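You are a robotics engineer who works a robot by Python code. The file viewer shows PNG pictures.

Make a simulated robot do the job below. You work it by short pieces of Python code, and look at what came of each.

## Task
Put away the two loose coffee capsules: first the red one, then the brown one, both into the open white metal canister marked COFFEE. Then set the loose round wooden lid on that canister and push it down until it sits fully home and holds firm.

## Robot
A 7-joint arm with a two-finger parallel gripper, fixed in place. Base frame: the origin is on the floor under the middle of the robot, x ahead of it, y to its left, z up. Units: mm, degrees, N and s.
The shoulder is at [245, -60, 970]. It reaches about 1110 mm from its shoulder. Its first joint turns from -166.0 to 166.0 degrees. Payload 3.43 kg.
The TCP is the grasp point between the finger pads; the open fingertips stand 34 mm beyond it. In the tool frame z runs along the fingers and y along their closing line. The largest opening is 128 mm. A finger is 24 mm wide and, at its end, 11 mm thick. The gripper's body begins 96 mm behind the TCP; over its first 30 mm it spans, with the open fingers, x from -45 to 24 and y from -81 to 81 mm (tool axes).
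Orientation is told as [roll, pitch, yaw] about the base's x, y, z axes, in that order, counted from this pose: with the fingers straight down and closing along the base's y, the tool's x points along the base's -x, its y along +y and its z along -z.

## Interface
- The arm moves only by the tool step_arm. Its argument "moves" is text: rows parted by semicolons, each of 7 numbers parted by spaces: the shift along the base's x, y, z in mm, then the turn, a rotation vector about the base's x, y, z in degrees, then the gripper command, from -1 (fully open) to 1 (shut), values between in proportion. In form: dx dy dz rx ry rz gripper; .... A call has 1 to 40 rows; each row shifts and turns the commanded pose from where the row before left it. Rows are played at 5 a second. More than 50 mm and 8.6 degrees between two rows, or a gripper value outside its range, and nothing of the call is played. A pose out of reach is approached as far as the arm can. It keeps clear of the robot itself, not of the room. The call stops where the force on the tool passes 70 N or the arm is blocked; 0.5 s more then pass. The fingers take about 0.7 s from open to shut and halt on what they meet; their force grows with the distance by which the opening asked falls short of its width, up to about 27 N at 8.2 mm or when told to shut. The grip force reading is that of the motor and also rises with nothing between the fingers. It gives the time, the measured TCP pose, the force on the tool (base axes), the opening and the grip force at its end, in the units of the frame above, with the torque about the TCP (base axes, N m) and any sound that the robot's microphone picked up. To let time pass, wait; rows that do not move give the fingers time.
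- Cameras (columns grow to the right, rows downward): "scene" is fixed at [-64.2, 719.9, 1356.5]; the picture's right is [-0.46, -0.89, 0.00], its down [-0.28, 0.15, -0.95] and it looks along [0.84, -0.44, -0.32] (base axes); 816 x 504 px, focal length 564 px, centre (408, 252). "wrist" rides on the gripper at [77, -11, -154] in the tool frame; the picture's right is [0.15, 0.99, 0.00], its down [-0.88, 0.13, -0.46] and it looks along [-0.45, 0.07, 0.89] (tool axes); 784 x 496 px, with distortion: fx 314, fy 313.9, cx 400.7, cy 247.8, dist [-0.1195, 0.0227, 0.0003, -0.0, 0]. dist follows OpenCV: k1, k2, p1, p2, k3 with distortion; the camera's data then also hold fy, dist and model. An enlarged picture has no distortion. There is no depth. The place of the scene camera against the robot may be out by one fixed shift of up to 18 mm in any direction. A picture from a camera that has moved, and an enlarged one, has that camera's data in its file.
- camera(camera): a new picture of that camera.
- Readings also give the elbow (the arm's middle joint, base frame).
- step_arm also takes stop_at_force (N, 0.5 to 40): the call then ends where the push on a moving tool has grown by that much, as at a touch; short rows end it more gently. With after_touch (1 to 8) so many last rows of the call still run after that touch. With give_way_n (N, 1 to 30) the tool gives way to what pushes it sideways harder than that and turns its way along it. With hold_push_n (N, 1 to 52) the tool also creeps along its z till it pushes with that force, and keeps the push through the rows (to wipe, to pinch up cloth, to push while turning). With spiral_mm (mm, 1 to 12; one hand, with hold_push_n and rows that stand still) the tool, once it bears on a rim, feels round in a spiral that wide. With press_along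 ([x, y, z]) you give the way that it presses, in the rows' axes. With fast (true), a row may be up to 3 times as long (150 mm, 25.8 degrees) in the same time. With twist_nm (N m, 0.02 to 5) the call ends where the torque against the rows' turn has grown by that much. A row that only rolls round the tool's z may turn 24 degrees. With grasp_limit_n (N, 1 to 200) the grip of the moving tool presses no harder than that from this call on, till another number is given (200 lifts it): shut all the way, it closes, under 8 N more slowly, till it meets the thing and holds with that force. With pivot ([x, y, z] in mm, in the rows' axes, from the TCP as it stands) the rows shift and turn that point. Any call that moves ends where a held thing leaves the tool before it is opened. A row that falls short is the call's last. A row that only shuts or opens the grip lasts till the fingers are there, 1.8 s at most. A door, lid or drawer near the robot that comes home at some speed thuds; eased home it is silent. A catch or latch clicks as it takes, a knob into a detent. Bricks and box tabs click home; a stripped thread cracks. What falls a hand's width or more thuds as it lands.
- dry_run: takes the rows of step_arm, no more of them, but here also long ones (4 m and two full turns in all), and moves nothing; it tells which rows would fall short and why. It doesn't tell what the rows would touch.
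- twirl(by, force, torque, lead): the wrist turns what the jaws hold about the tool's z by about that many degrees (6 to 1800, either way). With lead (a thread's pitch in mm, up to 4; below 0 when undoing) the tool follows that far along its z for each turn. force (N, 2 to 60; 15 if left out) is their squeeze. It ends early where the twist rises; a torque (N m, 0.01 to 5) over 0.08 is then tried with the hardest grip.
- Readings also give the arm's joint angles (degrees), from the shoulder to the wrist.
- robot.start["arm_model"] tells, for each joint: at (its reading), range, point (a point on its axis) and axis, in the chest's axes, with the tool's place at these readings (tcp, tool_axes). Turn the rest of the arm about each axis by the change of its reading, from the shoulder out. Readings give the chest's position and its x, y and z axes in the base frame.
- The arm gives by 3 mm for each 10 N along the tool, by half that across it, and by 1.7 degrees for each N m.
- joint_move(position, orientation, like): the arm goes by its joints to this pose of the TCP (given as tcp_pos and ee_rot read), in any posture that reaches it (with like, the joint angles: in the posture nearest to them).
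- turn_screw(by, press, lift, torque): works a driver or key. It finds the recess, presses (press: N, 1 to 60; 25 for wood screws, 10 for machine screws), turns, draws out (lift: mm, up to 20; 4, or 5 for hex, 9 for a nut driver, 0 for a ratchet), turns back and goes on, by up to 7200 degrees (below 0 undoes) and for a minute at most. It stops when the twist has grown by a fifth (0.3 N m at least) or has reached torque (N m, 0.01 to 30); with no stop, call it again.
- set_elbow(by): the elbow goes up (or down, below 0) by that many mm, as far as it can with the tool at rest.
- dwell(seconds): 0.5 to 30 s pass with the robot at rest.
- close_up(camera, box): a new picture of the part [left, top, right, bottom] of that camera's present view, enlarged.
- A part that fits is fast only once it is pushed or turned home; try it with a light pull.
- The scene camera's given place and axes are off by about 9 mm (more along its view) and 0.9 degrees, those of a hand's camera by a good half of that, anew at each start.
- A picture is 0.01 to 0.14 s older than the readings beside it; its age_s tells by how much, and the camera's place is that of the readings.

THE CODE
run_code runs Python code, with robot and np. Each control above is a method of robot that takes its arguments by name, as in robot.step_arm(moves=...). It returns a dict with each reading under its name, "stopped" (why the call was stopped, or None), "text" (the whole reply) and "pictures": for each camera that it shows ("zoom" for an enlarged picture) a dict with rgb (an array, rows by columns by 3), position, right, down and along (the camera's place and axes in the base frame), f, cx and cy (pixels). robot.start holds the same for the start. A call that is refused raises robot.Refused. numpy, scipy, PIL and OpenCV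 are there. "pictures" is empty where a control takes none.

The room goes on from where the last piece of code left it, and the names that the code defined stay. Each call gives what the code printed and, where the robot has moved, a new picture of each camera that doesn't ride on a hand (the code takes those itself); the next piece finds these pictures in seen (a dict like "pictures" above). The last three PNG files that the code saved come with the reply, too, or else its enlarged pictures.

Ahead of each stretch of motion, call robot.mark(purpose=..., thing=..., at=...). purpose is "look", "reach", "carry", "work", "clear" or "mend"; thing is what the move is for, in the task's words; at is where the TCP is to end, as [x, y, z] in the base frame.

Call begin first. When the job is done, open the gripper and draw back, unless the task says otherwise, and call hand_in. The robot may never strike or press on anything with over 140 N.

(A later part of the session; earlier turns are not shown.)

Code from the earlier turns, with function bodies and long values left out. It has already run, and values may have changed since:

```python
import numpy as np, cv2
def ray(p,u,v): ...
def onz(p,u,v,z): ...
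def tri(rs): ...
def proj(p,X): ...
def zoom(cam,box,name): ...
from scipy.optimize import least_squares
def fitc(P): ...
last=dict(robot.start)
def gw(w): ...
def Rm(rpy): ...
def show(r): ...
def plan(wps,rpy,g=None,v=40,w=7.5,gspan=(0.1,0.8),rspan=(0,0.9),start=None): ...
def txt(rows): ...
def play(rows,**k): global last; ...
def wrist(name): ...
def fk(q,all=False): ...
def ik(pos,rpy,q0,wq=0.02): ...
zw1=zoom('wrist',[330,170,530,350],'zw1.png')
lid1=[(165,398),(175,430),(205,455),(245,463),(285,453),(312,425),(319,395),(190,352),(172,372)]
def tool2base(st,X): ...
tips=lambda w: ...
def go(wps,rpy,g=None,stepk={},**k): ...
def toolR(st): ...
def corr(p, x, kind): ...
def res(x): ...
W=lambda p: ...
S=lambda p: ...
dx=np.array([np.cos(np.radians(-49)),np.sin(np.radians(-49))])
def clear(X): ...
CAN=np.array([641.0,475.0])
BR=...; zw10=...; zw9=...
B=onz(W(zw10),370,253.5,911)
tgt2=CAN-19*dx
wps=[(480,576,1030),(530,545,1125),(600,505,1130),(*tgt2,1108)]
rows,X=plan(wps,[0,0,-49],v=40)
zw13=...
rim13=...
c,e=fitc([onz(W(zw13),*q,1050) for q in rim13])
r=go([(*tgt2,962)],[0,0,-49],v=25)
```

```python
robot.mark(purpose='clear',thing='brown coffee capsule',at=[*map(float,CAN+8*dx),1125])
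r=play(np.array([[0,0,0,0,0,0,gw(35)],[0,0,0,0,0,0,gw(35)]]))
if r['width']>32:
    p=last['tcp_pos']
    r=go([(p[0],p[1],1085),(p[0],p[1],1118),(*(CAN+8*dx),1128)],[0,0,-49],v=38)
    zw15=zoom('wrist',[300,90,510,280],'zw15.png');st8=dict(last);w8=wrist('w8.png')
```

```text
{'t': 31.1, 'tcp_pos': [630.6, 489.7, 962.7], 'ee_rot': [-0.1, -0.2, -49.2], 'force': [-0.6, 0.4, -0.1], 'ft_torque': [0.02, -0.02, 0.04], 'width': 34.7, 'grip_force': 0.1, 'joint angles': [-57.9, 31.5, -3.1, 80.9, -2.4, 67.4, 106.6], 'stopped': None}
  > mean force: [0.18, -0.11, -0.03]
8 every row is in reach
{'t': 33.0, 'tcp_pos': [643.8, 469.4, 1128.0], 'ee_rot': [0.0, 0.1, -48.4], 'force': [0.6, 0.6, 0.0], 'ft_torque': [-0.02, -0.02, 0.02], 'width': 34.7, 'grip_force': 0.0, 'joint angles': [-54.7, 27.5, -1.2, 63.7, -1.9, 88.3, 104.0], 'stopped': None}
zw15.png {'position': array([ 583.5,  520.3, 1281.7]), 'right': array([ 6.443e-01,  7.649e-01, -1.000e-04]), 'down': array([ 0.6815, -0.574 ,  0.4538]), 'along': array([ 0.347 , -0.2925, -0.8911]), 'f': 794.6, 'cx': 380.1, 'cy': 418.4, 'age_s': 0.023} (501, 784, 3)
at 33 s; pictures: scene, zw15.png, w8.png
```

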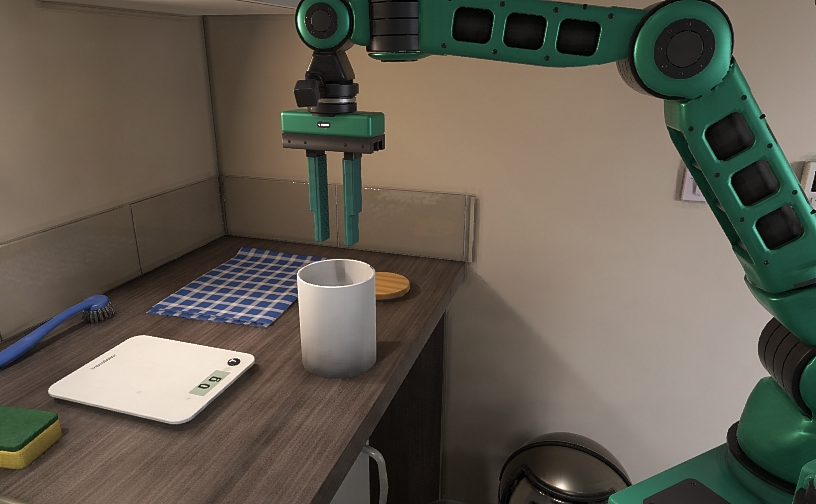

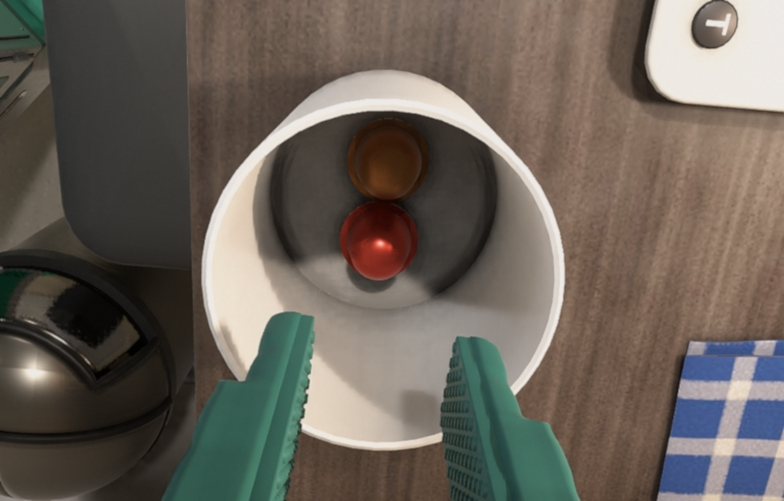

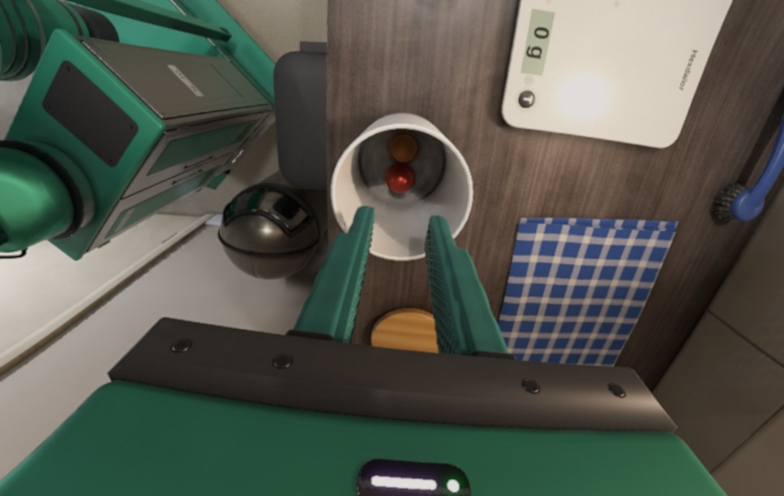

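```python
rim15=[(202,270),(218,198),(265,135),(325,105),(385,98),(450,110),(512,150),(553,210),(565,275),(545,350),(385,450),(315,436),(222,345)]
print(fitc([onz(W(zw15),*q,1050) for q in rim15]))
robot.mark(purpose='reach',thing='round wooden lid',at=[843,314,955])
r=go([(740,395,1125),(835,320,1090),(843,314,1005)],[0,0,-49],g=-1,v=42,gspan=(0.05,0.6))
if r:
    st9=dict(last);zw16=zoom('wrist',[260,100,540,310],'zw16.png');zs10=zoom('scene',[340,235,440,315],'zs10.png')
```

```text
(array([639.4, 476.2,  54.5]), np.float64(1.2))
11 every row is in reach
{'t': 35.7, 'tcp_pos': [846.4, 313.6, 1005.1], 'ee_rot': [-0.2, 0.1, -49.5], 'force': [1.1, -0.4, -0.4], 'ft_torque': [-0.01, -0.01, 0.02], 'width': 128.0, 'grip_force': 0.0, 'joint angles': [-34.0, 34.4, -3.8, 69.4, -7.1, 75.7, 87.1], 'stopped': None}
zw16.png {'position': array([ 786.4,  365.6, 1158.5]), 'right': array([ 0.6554,  0.7553, -0.002 ]), 'down': array([ 0.6737, -0.5834,  0.4536]), 'along': array([ 0.3414, -0.2986, -0.8912]), 'f': 715.8, 'cx': 393.7, 'cy': 355.3, 'age_s': 0.028} (501, 784, 3)
zs10.png {'position': array([ -64.2,  719.9, 1356.5]), 'right': array([-0.464 , -0.8858,  0.    ]), 'down': array([-0.2841,  0.1488, -0.9472]), 'along': array([ 0.839 , -0.4395, -0.3207]), 'f': 3552.5, 'cx': 521.4, 'cy': 107.1, 'age_s': 0.052} (504, 816, 3)
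at 36 s; pictures: scene, zw16.png, zs10.png
```

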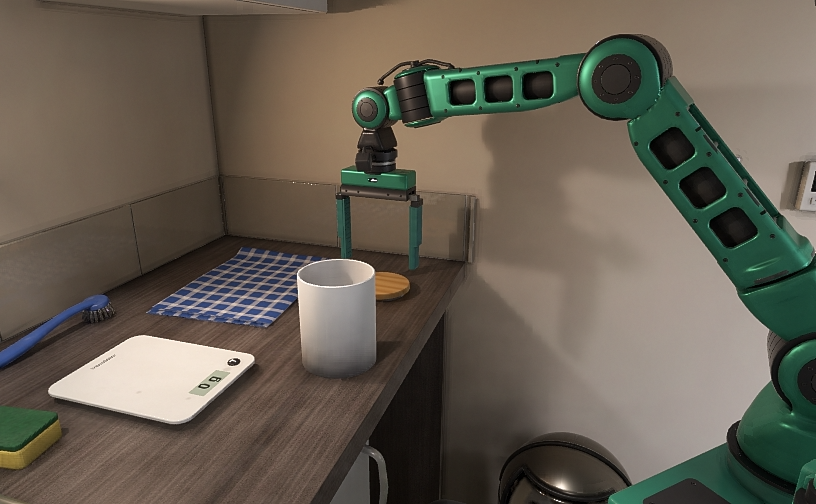

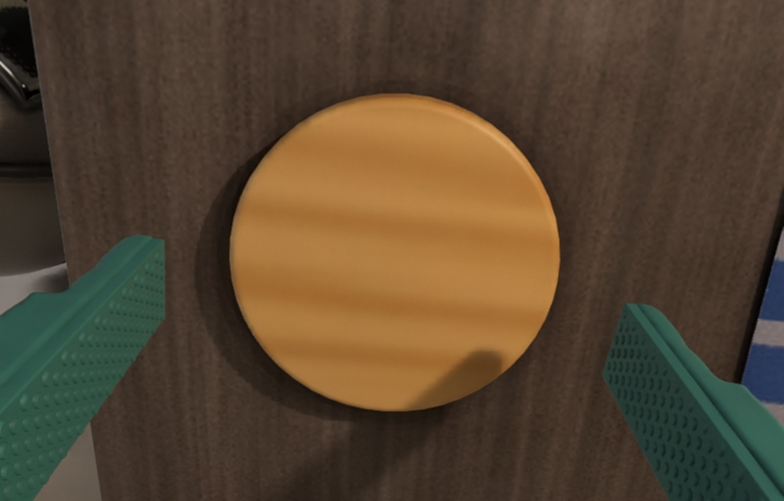

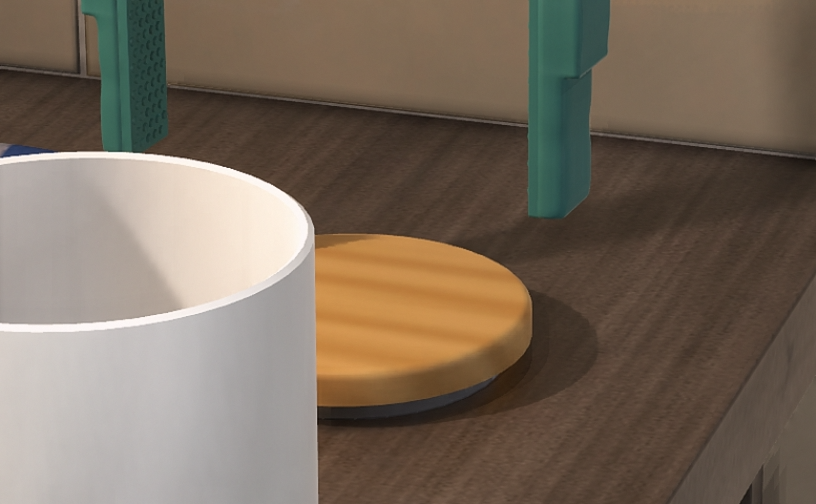

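```python
im=zw16['rgb'].astype(int);m=((im[...,0]>130)&(im[...,0]-im[...,2]>70)|((im[...,0]>90)&(im[...,0]-im[...,2]>55))).astype(np.uint8)
cn=max(cv2.findContours(m,cv2.RETR_EXTERNAL,cv2.CHAIN_APPROX_NONE)[0],key=len)[:,0,:].astype(float)
print(cn.min(0),cn.max(0))
far=cn[cn[:,1]>215][::6];near=cn[cn[:,1]<180][::6]
top10=[(320,235),(360,234),(420,239),(480,256),(520,282),(531,305),(515,330),(470,355),(410,370),(350,377),(320,377)]
bot10=[(531,340),(515,363),(470,386),(410,400),(350,406),(320,406)]
plug10=[(497,377),(470,394),(420,410),(370,417),(320,418)]
for Z in (926,929,932,935): print(Z,'top',fitc([onz(W(zw16),*q,Z) for q in far]),fitc([onz(S(zs10),*q,Z) for q in top10]),fitc([onz(W(zw1),*q,Z) for q in lid1]))
for Z in (917,920,923): print(Z,'bot',fitc([onz(W(zw16),*q,Z) for q in near]),fitc([onz(S(zs10),*q,Z) for q in bot10]))
for Z in (908,910,912): print(Z,'plug',fitc([onz(S(zs10),*q,Z) for q in plug10]))
print(proj(S(zs10),tool2base(st9,tips(128))).round())
```

```text
[230.  94.] [559. 410.]
926 top (array([849. , 312.9,  56.1]), np.float64(0.4)) (array([852.9, 311.1,  57.5]), np.float64(0.6)) (array([847.3, 310.1,  56.5]), np.float64(1.2))
929 top (array([848.2, 313.6,  55.4]), np.float64(0.4)) (array([846.2, 314.2,  57.1]), np.float64(0.6)) (array([845.3, 311.6,  56.1]), np.float64(1.2))
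932 top (array([847.4, 314.3,  54.7]), np.float64(0.4)) (array([839.5, 317.2,  56.7]), np.float64(0.6)) (array([843.3, 313.1,  55.8]), np.float64(1.2))
935 top (array([846.6, 315.1,  53.9]), np.float64(0.4)) (array([832.8, 320.2,  56.3]), np.float64(0.6)) (array([841.3, 314.5,  55.4]), np.float64(1.2))
917 bot (array([849.8, 312.3,  57. ]), np.float64(0.3)) (array([852.5, 310.5,  58.2]), np.float64(0.4))
920 bot (array([849. , 313. ,  56.3]), np.float64(0.3)) (array([845.9, 313.4,  57.8]), np.float64(0.4))
923 bot (array([848.2, 313.7,  55.6]), np.float64(0.3)) (array([839.4, 316.4,  57.3]), np.float64(0.4))
908 plug (array([857.4, 308.5,  52.1]), np.float64(0.0))
910 plug (array([853.2, 310.5,  51.8]), np.float64(0.0))
912 plug (array([848.9, 312.4,  51.6]), np.float64(0.0))
[[589. 192.]
 [559. 219.]
 [554. 187.]
 [524. 213.]
 [170. 132.]
 [134. 156.]
 [139. 128.]
 [101. 152.]]
at 36 s; pictures: none, as the robot has not moved
```

```python
LID=np.array([848.3,313.4])
robot.mark(purpose='reach',thing='round wooden lid',at=[848.3,313.4,954])
r=go([(*LID,980),(*LID,953.5)],[0,0,-49.2],v=16,rspan=(0,0.5))
if r:
    st10=dict(last);zw17=zoom('wrist',[260,120,540,330],'zw17.png');zs11=zoom('scene',[340,245,440,325],'zs11.png')
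    def lidcontour(p):
        im=p['rgb'].astype(int);m=((im[...,0]>90)&(im[...,0]-im[...,2]>55)).astype(np.uint8)
        return max(cv2.findContours(m,cv2.RETR_EXTERNAL,cv2.CHAIN_APPROX_NONE)[0],key=len)[:,0,:].astype(float)
    cn=lidcontour(zw17);c,e=fitc([onz(W(zw17),*q,928) for q in cn[cn[:,1]>230][::6]]);print(c,e,(np.r_[c[:2],928]-last['tcp_pos'])@toolR(last))
```

```text
6 every row is in reach
{'t': 37.1, 'tcp_pos': [846.5, 312.9, 951.6], 'ee_rot': [-0.2, 0.1, -48.9], 'force': [-0.4, -0.3, 0.1], 'ft_torque': [-0.04, 0.03, 0.02], 'width': 128.0, 'grip_force': 0.1, 'joint angles': [-34.4, 36.1, -4.4, 73.9, -6.3, 69.5, 85.7], 'stopped': None}
zw17.png {'position': array([ 788.2,  363.3, 1106. ]), 'right': array([ 0.6486,  0.7612, -0.003 ]), 'down': array([ 0.679 , -0.5767,  0.4542]), 'along': array([ 0.3441, -0.2966, -0.8908]), 'f': 719.3, 'cx': 393.6, 'cy': 306.6, 'age_s': 0.038} (501, 784, 3)
zs11.png {'position': array([ -64.2,  719.9, 1356.5]), 'right': array([-0.464 , -0.8858,  0.    ]), 'down': array([-0.2841,  0.1488, -0.9472]), 'along': array([ 0.839 , -0.4395, -0.3207]), 'f': 3552.5, 'cx': 521.4, 'cy': 44.1, 'age_s': 0.029} (504, 816, 3)
[847.8 310.4  54.1] 7.1 [-2.77968188 -0.5814391  23.59735784]
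at 37 s; pictures: scene, zw17.png, zs11.png
```

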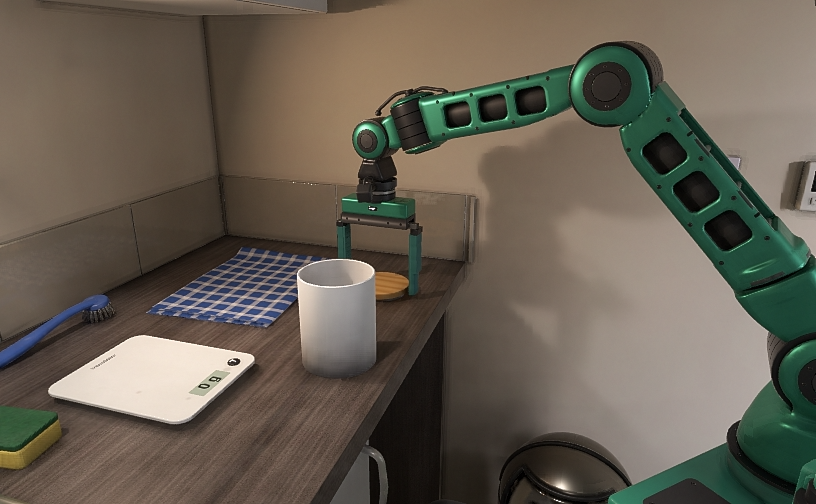

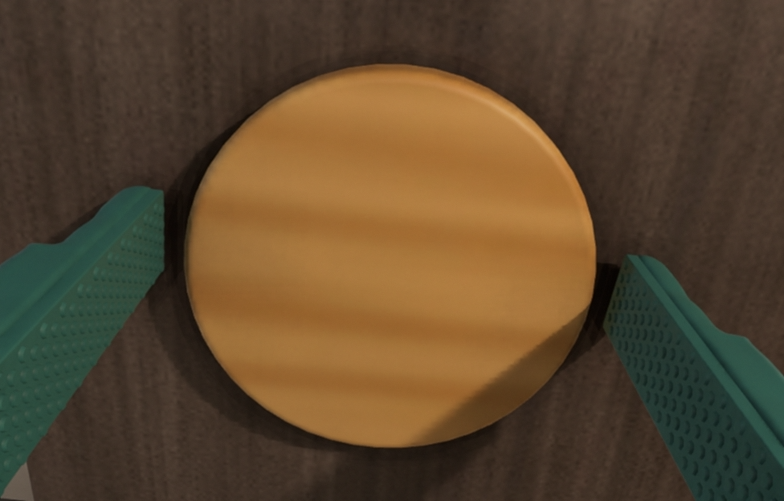

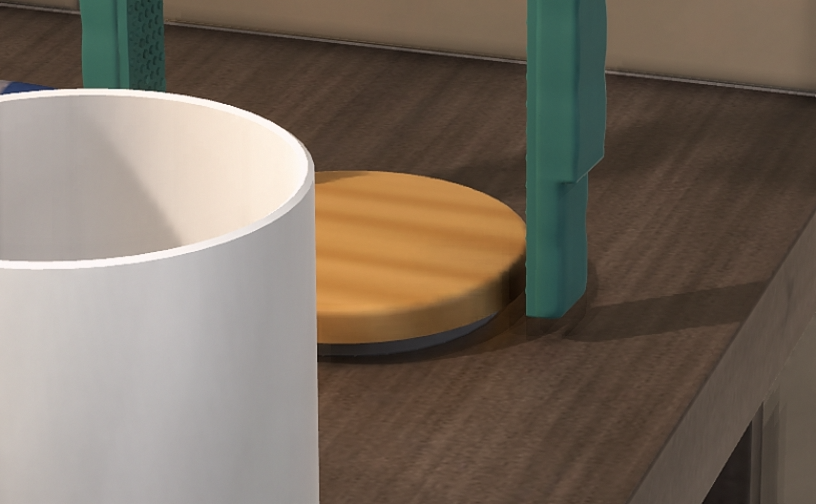

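```python
far17=[(185,262),(192,310),(225,372),(290,425),(385,447),(470,432),(545,380),(586,315),(596,265)]
near17=[(215,160),(270,100),(330,72),(390,63),(450,71),(520,108),(570,168)]
for Z,pts in ((928,far17),(920,near17)):
    c,e=fitc([onz(W(zw17),*q,Z) for q in pts]);print(c,e,((np.r_[c[:2],Z]-last['tcp_pos'])@toolR(last)).round(1))
print(proj(S(zs11),tool2base(st10,tips(128))).round()[:4])
dy=np.array([-dx[1],dx[0]])
for R_ in (56,64,75): print(R_,proj(S(zs11),[[*(LID-R_*dy+k*dx),919.5] for k in (-12,0,12)]).round().tolist())
```

```text
[849.2 311.1  55.6] 0.6 [-3.2  0.9 23.6]
[848.9 311.9  55.7] 0.1 [-2.4  1.3 31.6]
[[589. 294.]
 [561. 324.]
 [555. 289.]
 [526. 318.]]
56 [[496.0, 307.0], [511.0, 292.0], [526.0, 278.0]]
64 [[521.0, 311.0], [536.0, 296.0], [550.0, 282.0]]
75 [[556.0, 317.0], [570.0, 302.0], [584.0, 287.0]]
at 37 s; pictures: none, as the robot has not moved
```

```python
r=play(np.array([[2.2,-1.3,1.7,0,0,0,gw(122)],[0,0,0,0,0,0,gw(122)],[0,0,0,0,0,0,1.0],[0,0,0,0,0,0,1.0]]),grasp_limit_n=200)
st11=dict(last);zw18=zoom('wrist',[260,120,540,330],'zw18.png');zs12=zoom('scene',[340,245,440,325],'zs12.png')
```

```text
{'t': 38.6, 'tcp_pos': [849.0, 312.4, 953.3], 'ee_rot': [0.0, -0.1, -49.0], 'force': [0.3, -0.5, 0.9], 'ft_torque': [-0.02, -0.01, -0.01], 'width': 111.2, 'grip_force': 28.0, 'joint angles': [-34.4, 36.1, -4.6, 73.7, -6.2, 69.5, 85.6], 'stopped': None}
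  > mean force: [-0.05, -0.07, 0.42]
zw18.png {'position': array([ 789.7,  362.3, 1107.1]), 'right': array([ 6.503e-01,  7.597e-01, -3.000e-04]), 'down': array([ 0.6753, -0.578 ,  0.458 ]), 'along': array([ 0.3478, -0.298 , -0.8889]), 'f': 719.3, 'cx': 393.6, 'cy': 306.6, 'age_s': 0.031} (501, 784, 3)
zs12.png {'position': array([ -64.2,  719.9, 1356.5]), 'right': array([-0.464 , -0.8858,  0.    ]), 'down': array([-0.2841,  0.1488, -0.9472]), 'along': array([ 0.839 , -0.4395, -0.3207]), 'f': 3552.5, 'cx': 521.4, 'cy': 44.1, 'age_s': 0.022} (504, 816, 3)
at 39 s; pictures: scene, zw18.png, zs12.png
```

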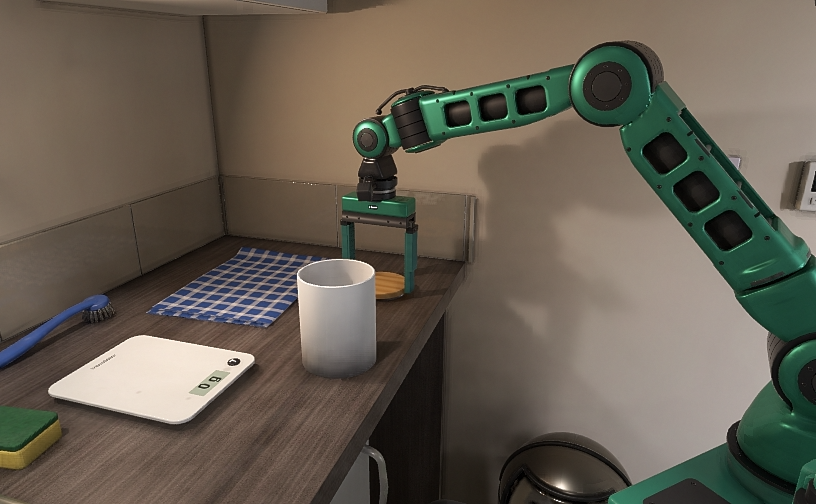

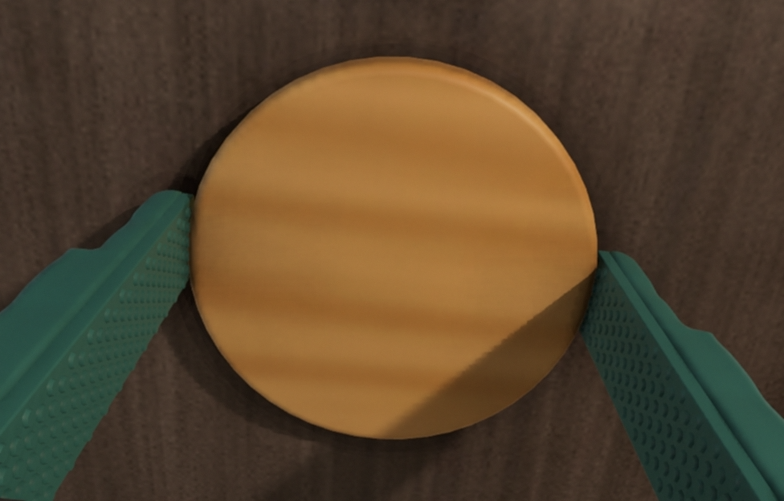

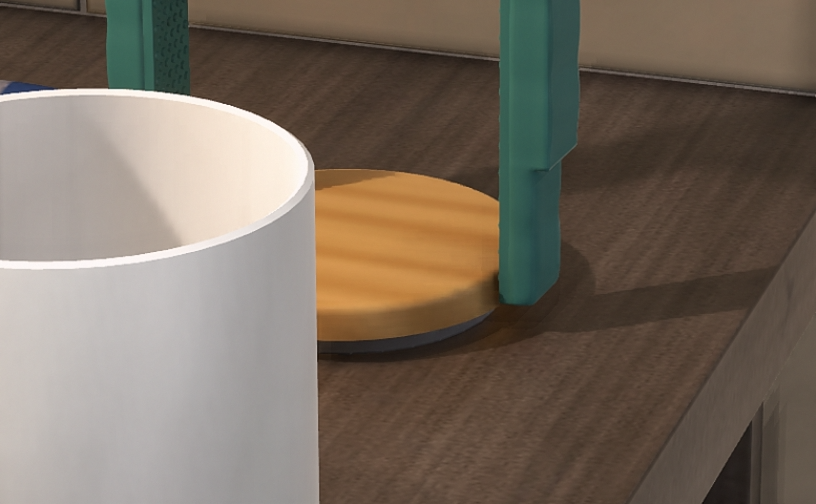

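```python
CAN=np.array([640.5,474.8])
robot.mark(purpose='carry',thing='round wooden lid',at=[640.5,474.8,1085])
wps=[(847,314,1030),(790,358,1128),(690,436,1135),(*CAN,1125),(*CAN,1110)]
rows,X=plan(wps,[0,0,-49],v=34);print(clear(X))
r=go(wps,[0,0,-49],v=34)
if r:
    st12=dict(last);zw19=zoom('wrist',[260,100,540,310],'zw19.png');zs13=zoom('scene',[280,215,400,300],'zs13.png');w12=wrist('w12.png')
```

```text
[[264.0, 953.0], [264.0, 959.0], [264.0, 970.0], [263.0, 985.0], [261.0, 1005.0], [253.0, 1031.0], [243.0, 1051.0], [231.0, 1071.0], [218.0, 1089.0], [197.0, 1107.0], [177.0, 1118.0], [156.0, 1126.0], [133.0, 1131.0], [106.0, 1132.0], [83.0, 1133.0], [60.0, 1132.0], [37.0, 1131.0], [15.0, 1126.0], [5.0, 1120.0], [0.0, 1114.0]]
15 every row is in reach
{'t': 42.1, 'tcp_pos': [639.9, 476.0, 1110.9], 'ee_rot': [0.1, 0.0, -49.0], 'force': [0.1, 0.5, -1.1], 'ft_torque': [0.01, 0.0, -0.02], 'width': 111.2, 'grip_force': 27.1, 'joint angles': [-56.1, 27.7, -0.4, 65.7, 7.3, 86.0, 97.4], 'stopped': None}
zw19.png {'position': array([ 579.6,  525.3, 1266.4]), 'right': array([0.6499, 0.76  , 0.0014]), 'down': array([ 0.676 , -0.5789,  0.4559]), 'along': array([ 0.3473, -0.2954, -0.89  ]), 'f': 715.8, 'cx': 393.7, 'cy': 355.3, 'age_s': 0.033} (501, 784, 3)
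zs13.png {'position': array([ -64.2,  719.9, 1356.5]), 'right': array([-0.464 , -0.8858,  0.    ]), 'down': array([-0.2841,  0.1488, -0.9472]), 'along': array([ 0.839 , -0.4395, -0.3207]), 'f': 3343.5, 'cx': 811.2, 'cy': 219.4, 'age_s': 0.024} (504, 816, 3)
at 42 s; pictures: scene, zw19.png, zs13.png, w12.png
```

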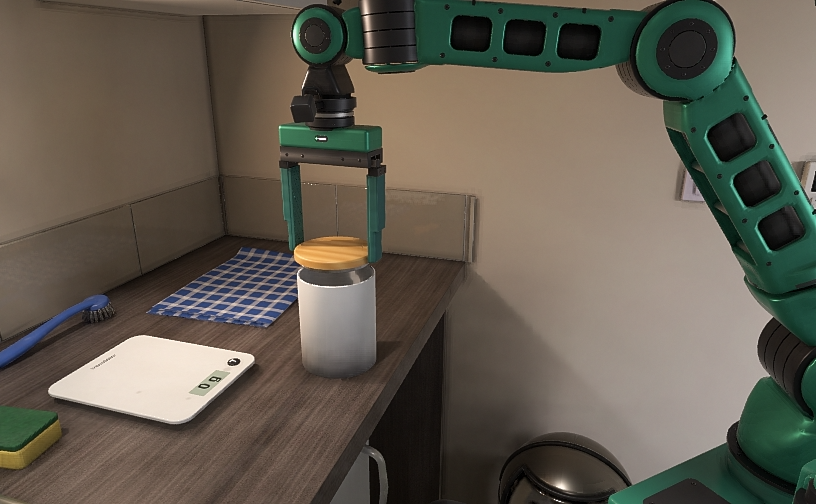

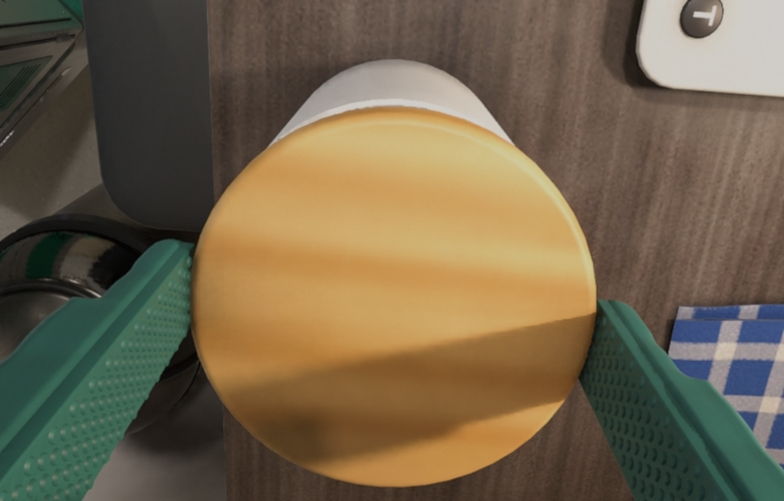

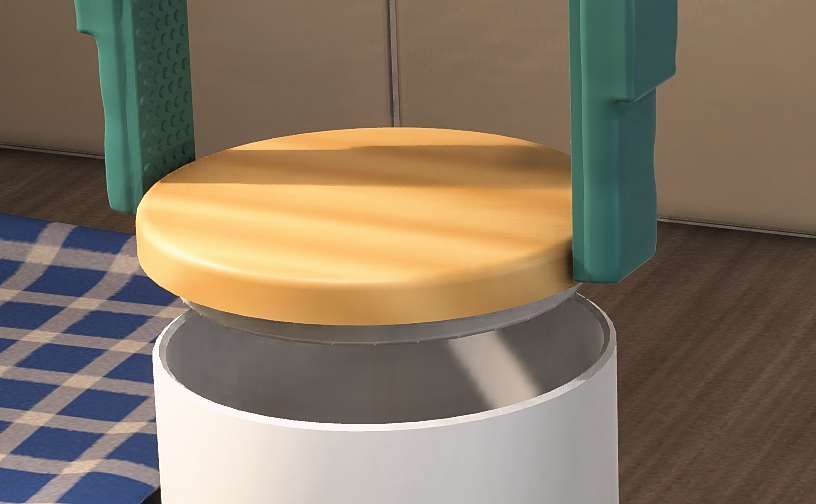

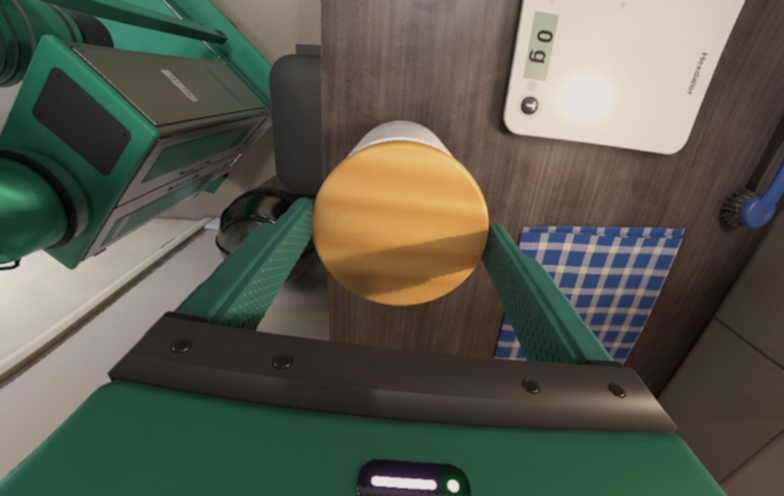

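```python
def fitR(P,R):
    P=np.array(P)[:,:2];r=least_squares(lambda a:np.linalg.norm(P-a,axis=1)-R,CAN);return r.x.round(1),np.abs(r.fun).max().round(1)
zw20=zoom('wrist',[335,112,470,175],'zw20.png')
zl=last['tcp_pos'][2]
far19=[(191,300),(200,358),(235,420),(300,468),(390,487),(470,472),(545,422),(585,362),(597,305)]
near19=[(220,205),(270,147),(330,116),(392,106),(455,115),(520,152),(570,212)]
print('lid w',fitc([onz(W(zw19),*q,zl-25) for q in far19]),fitc([onz(W(zw19),*q,zl-33.5) for q in near19]))
print('rim w',fitR([onz(W(zw19),*q,1050) for q in [(275,140),(330,110),(390,99),(450,108),(505,138)]],55.1))
print('bot w',fitR([onz(W(zw19),*q,911) for q in [(325,82),(355,65),(392,59),(430,66),(460,84)]],55.1))
rims=[(153,352),(170,383),(230,412),(300,427),(370,431),(450,424),(530,406),(595,372),(617,338),(600,307),(168,326)]
lids=[(136,255),(155,283),(220,311),(300,323),(370,325),(450,318),(520,305),(570,289)]
lidt=[(140,205),(175,172),(240,145),(320,131),(400,127),(480,133),(560,151)]
print('rim s',fitc([onz(S(zs13),*q,1050) for q in rims]))
for d in (32,33.5,35): print('lid s',d,fitc([onz(S(zs13),*q,zl-d) for q in lids]),fitc([onz(S(zs13),*q,zl-d+9.5) for q in lidt]))
```

```text
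zw20.png {'position': array([ 579.6,  525.3, 1266.4]), 'right': array([0.6499, 0.76  , 0.0014]), 'down': array([ 0.676 , -0.5789,  0.4559]), 'along': array([ 0.3473, -0.2954, -0.89  ]), 'f': 1771.2, 'cx': 381.4, 'cy': 851.8, 'age_s': 0.033} (501, 784, 3)
lid w (array([641. , 474.8,  55.8]), np.float64(0.5)) (array([640.1, 475.8,  55.1]), np.float64(0.3))
rim w (array([641. , 474.4]), np.float64(0.3))
bot w (array([640.6, 473.1]), np.float64(0.3))
rim s (array([639.3, 474.3,  54.7]), np.float64(0.7))
lid s 32 (array([631.7, 477.3,  56.6]), np.float64(0.5)) (array([634.5, 477.7,  53.6]), np.float64(0.9))
lid s 33.5 (array([635.7, 475.9,  56.9]), np.float64(0.5)) (array([638.7, 476.2,  53.9]), np.float64(0.9))
lid s 35 (array([639.7, 474.4,  57.2]), np.float64(0.5)) (array([642.9, 474.7,  54.2]), np.float64(0.9))
at 42 s; pictures: zw20.png
```

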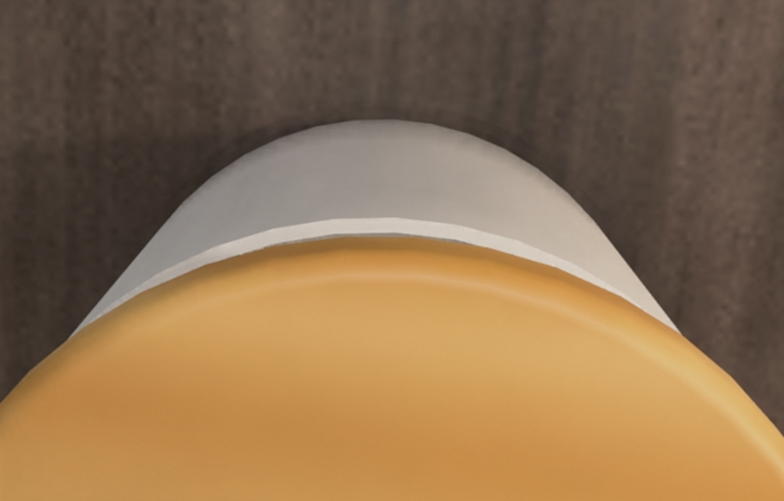

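```python
robot.mark(purpose='carry',thing='round wooden lid',at=[640.3,475.4,1085])
rows=np.array([[0.2,-0.3,-4,0,0,0,1]]*2+[[0,0,-4,0,0,0,1]]+[[0,0,-2,0,0,0,1]]*8,float)
r=play(rows,stop_at_force=12)
st13=dict(last);zs14=zoom('scene',[280,215,400,300],'zs14.png');zw21=zoom('wrist',[260,100,540,310],'zw21.png')
```

```text
{'t': 44.5, 'tcp_pos': [641.1, 474.0, 1086.2], 'ee_rot': [0.0, -0.3, -48.9], 'force': [1.2, 0.8, 4.0], 'ft_torque': [-0.13, 0.04, 0.04], 'width': 111.2, 'grip_force': 27.1, 'joint angles': [-55.6, 27.7, 0.5, 69.4, 7.9, 82.4, 97.1], 'stopped': None}
zs14.png {'position': array([ -64.2,  719.9, 1356.5]), 'right': array([-0.464 , -0.8858,  0.    ]), 'down': array([-0.2841,  0.1488, -0.9472]), 'along': array([ 0.839 , -0.4395, -0.3207]), 'f': 3343.5, 'cx': 811.2, 'cy': 219.4, 'age_s': 0.029} (504, 816, 3)
zw21.png {'position': array([ 581.2,  524.4, 1239.7]), 'right': array([6.500e-01, 7.599e-01, 2.000e-04]), 'down': array([ 0.6748, -0.5774,  0.4598]), 'along': array([ 0.3495, -0.2988, -0.888 ]), 'f': 715.8, 'cx': 393.7, 'cy': 355.3, 'age_s': 0.038} (501, 784, 3)
at 45 s; pictures: scene, zs14.png, zw21.png
```

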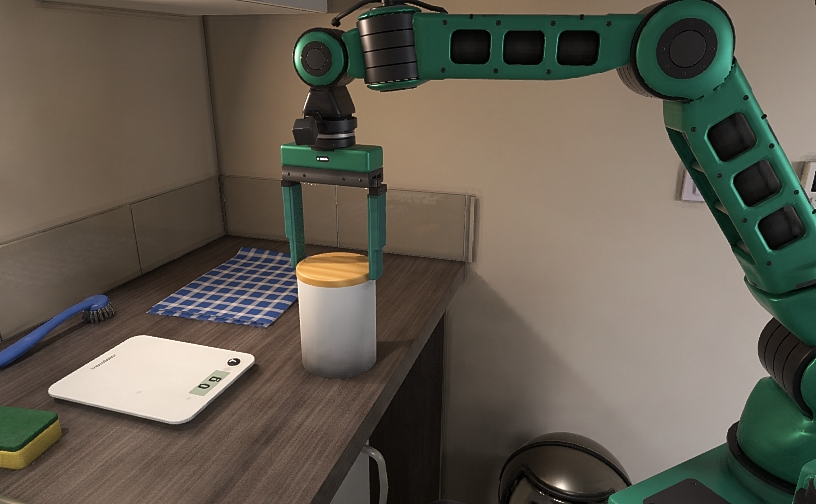

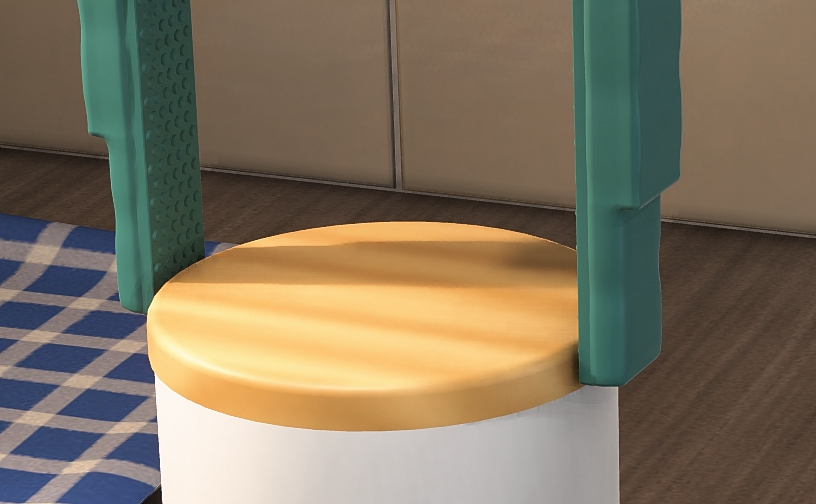

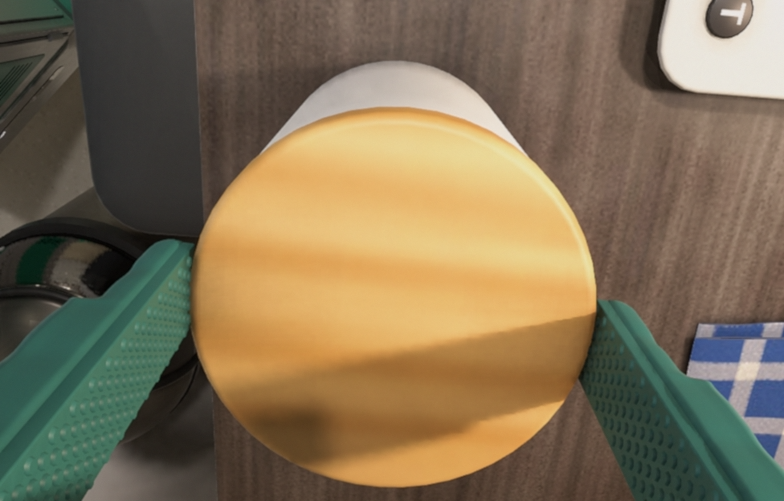

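```python
zs15a=zoom('scene',[285,240,391,305],'zs15a.png')
robot.mark(purpose='work',thing='round wooden lid',at=[641,474,1083])
r=play(np.array([[0,0,0,0,0,0,1]]*10,float),hold_push_n=30)
st14=dict(last);zs15=zoom('scene',[285,240,391,305],'zs15.png');zw22=zoom('wrist',[260,100,540,310],'zw22.png')
```

```text
zs15a.png {'position': array([ -64.2,  719.9, 1356.5]), 'right': array([-0.464 , -0.8858,  0.    ]), 'down': array([-0.2841,  0.1488, -0.9472]), 'along': array([ 0.839 , -0.4395, -0.3207]), 'f': 4340.9, 'cx': 946.9, 'cy': 94.2, 'age_s': 0.029} (504, 816, 3)
{'t': 47.0, 'tcp_pos': [639.3, 475.1, 1078.4], 'ee_rot': [0.6, 0.1, -49.3], 'force': [0.1, -0.1, 24.5], 'ft_torque': [-0.03, -0.02, -0.15], 'width': 111.2, 'grip_force': 26.6, 'joint angles': [-55.1, 27.5, 1.3, 70.9, 8.4, 80.6, 97.2], 'stopped': None}
  > mean force: [0.68, 0.27, 23.27]
  > heard: snap
zs15.png {'position': array([ -64.2,  719.9, 1356.5]), 'right': array([-0.464 , -0.8858,  0.    ]), 'down': array([-0.2841,  0.1488, -0.9472]), 'along': array([ 0.839 , -0.4395, -0.3207]), 'f': 4340.9, 'cx': 946.9, 'cy': 94.2, 'age_s': 0.052} (504, 816, 3)
zw22.png {'position': array([ 579.8,  523.4, 1231.9]), 'right': array([0.6551, 0.7555, 0.0109]), 'down': array([ 0.6689, -0.5865,  0.4568]), 'along': array([ 0.3515, -0.2919, -0.8895]), 'f': 715.8, 'cx': 393.7, 'cy': 355.3, 'age_s': 0.027} (501, 784, 3)
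at 47 s; pictures: scene, zs15a.png, zs15.png, zw22.png
```

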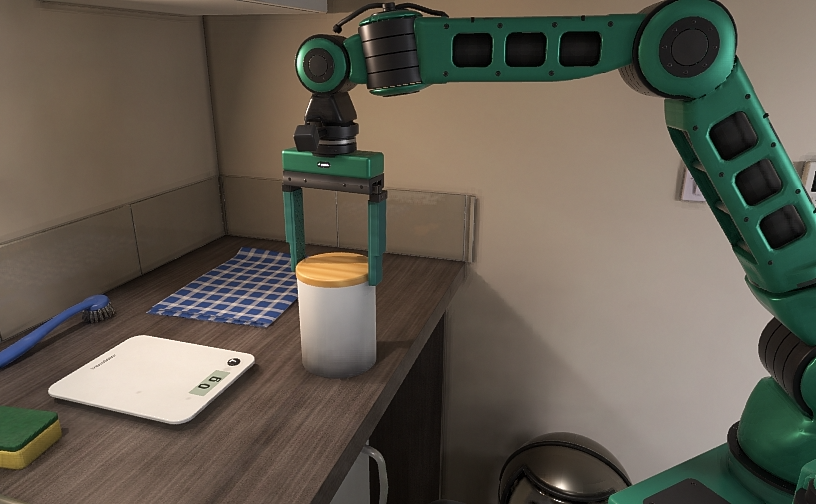

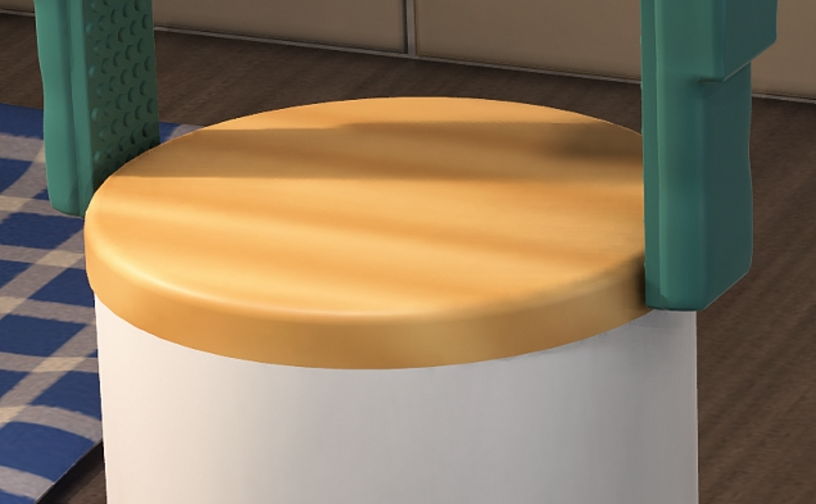

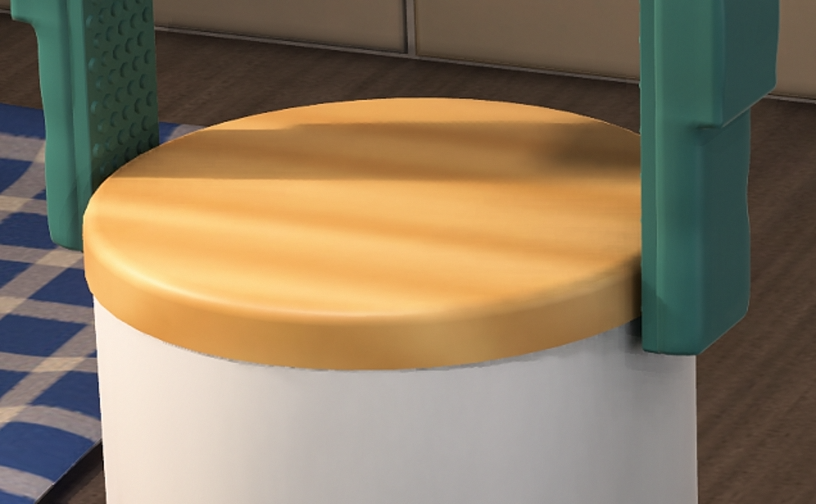

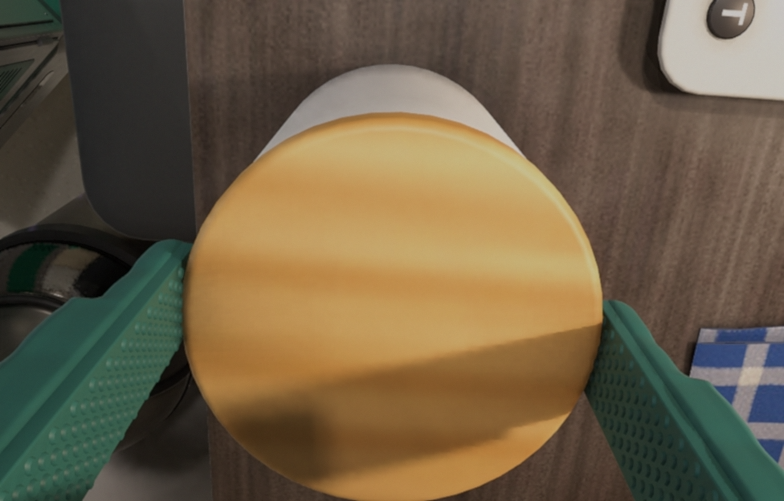

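```python
zs16a=zoom('scene',[270,240,410,385],'zs16a.png')
robot.mark(purpose='work',thing='round wooden lid',at=[639.5,475,1080])
r=play(np.array([[0,0,3,0,0,0,1]]*2+[[0,0,2,0,0,0,1],[0,0,1.5,0,0,0,1]]+[[0,0,0,0,0,0,1]]*4,float))
st15=dict(last);zs16=zoom('scene',[270,240,410,385],'zs16.png');zs17=zoom('scene',[285,240,391,305],'zs17.png')
```

```text
zs16a.png {'position': array([ -64.2,  719.9, 1356.5]), 'right': array([-0.464 , -0.8858,  0.    ]), 'down': array([-0.2841,  0.1488, -0.9472]), 'along': array([ 0.839 , -0.4395, -0.3207]), 'f': 1960.0, 'cx': 644.4, 'cy': 41.7, 'age_s': 0.052} (504, 816, 3)
{'t': 48.7, 'tcp_pos': [639.0, 475.4, 1078.6], 'ee_rot': [0.5, 0.2, -48.9], 'force': [-1.4, 0.4, 5.9], 'ft_torque': [0.13, -0.09, -0.02], 'width': 111.1, 'grip_force': 26.4, 'joint angles': [-55.1, 27.5, 1.4, 70.8, 8.4, 80.7, 96.9], 'stopped': None}
  > mean force: [-1.73, 0.33, 5.57]
zs16.png {'position': array([ -64.2,  719.9, 1356.5]), 'right': array([-0.464 , -0.8858,  0.    ]), 'down': array([-0.2841,  0.1488, -0.9472]), 'along': array([ 0.839 , -0.4395, -0.3207]), 'f': 1960.0, 'cx': 644.4, 'cy': 41.7, 'age_s': 0.044} (504, 816, 3)
zs17.png {'position': array([ -64.2,  719.9, 1356.5]), 'right': array([-0.464 , -0.8858,  0.    ]), 'down': array([-0.2841,  0.1488, -0.9472]), 'along': array([ 0.839 , -0.4395, -0.3207]), 'f': 4340.9, 'cx': 946.9, 'cy': 94.2, 'age_s': 0.044} (504, 816, 3)
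at 49 s; pictures: scene, zs16a.png, zs16.png, zs17.png
```

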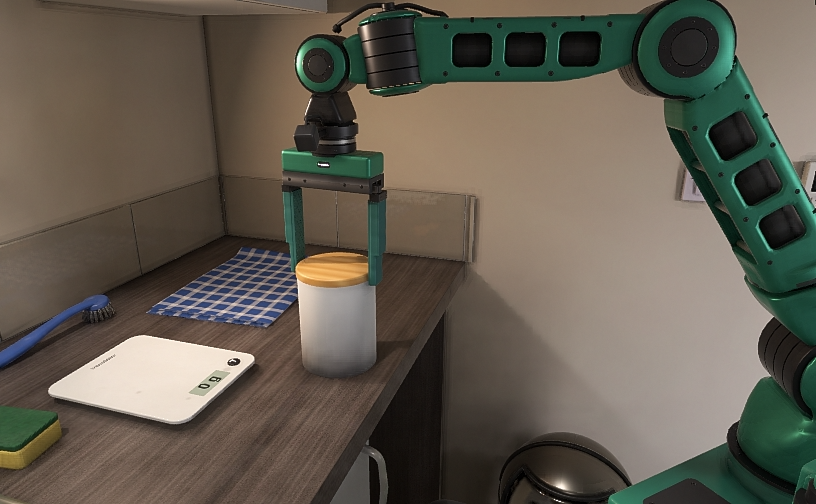

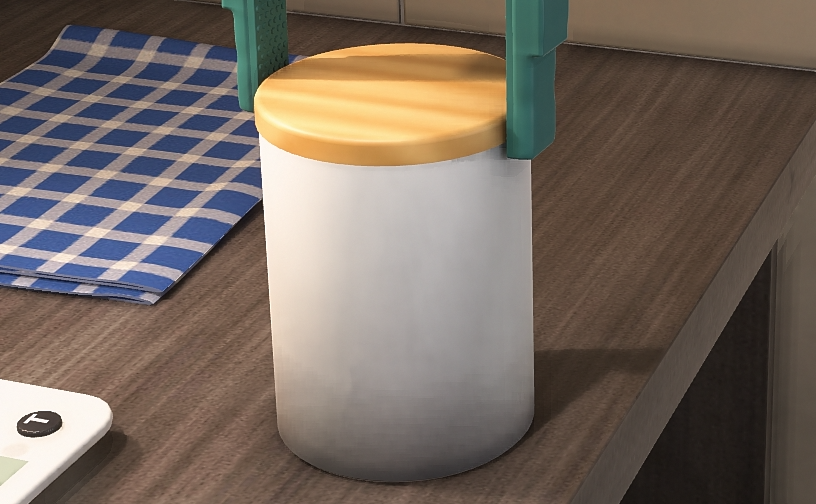

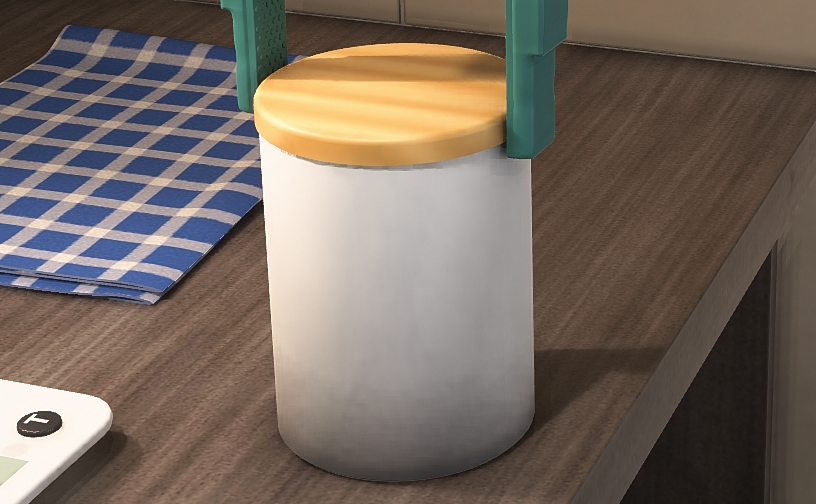

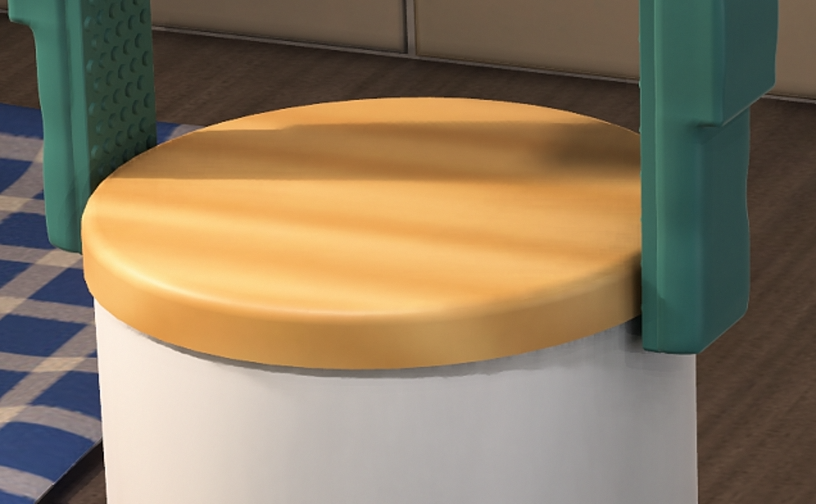

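```python
r=play(np.array([[0,0,2.5,0,0,0,1]]*2+[[0,0,0,0,0,0,1]]*4,float))
st16=dict(last);zs18=zoom('scene',[270,240,410,385],'zs18.png');zs19=zoom('scene',[285,240,391,305],'zs19.png')
```

```text
{'t': 50.0, 'tcp_pos': [641.3, 473.3, 1080.4], 'ee_rot': [0.1, 0.0, -48.9], 'force': [1.0, 0.1, -2.6], 'ft_torque': [0.0, 0.01, -0.02], 'width': 111.1, 'grip_force': 26.0, 'joint angles': [-55.2, 27.7, 1.2, 70.2, 8.4, 81.5, 96.8], 'stopped': None}
  > mean force: [-0.09, 0.17, -2.3]
zs18.png {'position': array([ -64.2,  719.9, 1356.5]), 'right': array([-0.464 , -0.8858,  0.    ]), 'down': array([-0.2841,  0.1488, -0.9472]), 'along': array([ 0.839 , -0.4395, -0.3207]), 'f': 1960.0, 'cx': 644.4, 'cy': 41.7, 'age_s': 0.038} (504, 816, 3)
zs19.png {'position': array([ -64.2,  719.9, 1356.5]), 'right': array([-0.464 , -0.8858,  0.    ]), 'down': array([-0.2841,  0.1488, -0.9472]), 'along': array([ 0.839 , -0.4395, -0.3207]), 'f': 4340.9, 'cx': 946.9, 'cy': 94.2, 'age_s': 0.038} (504, 816, 3)
at 50 s; pictures: scene, zs18.png, zs19.png
```

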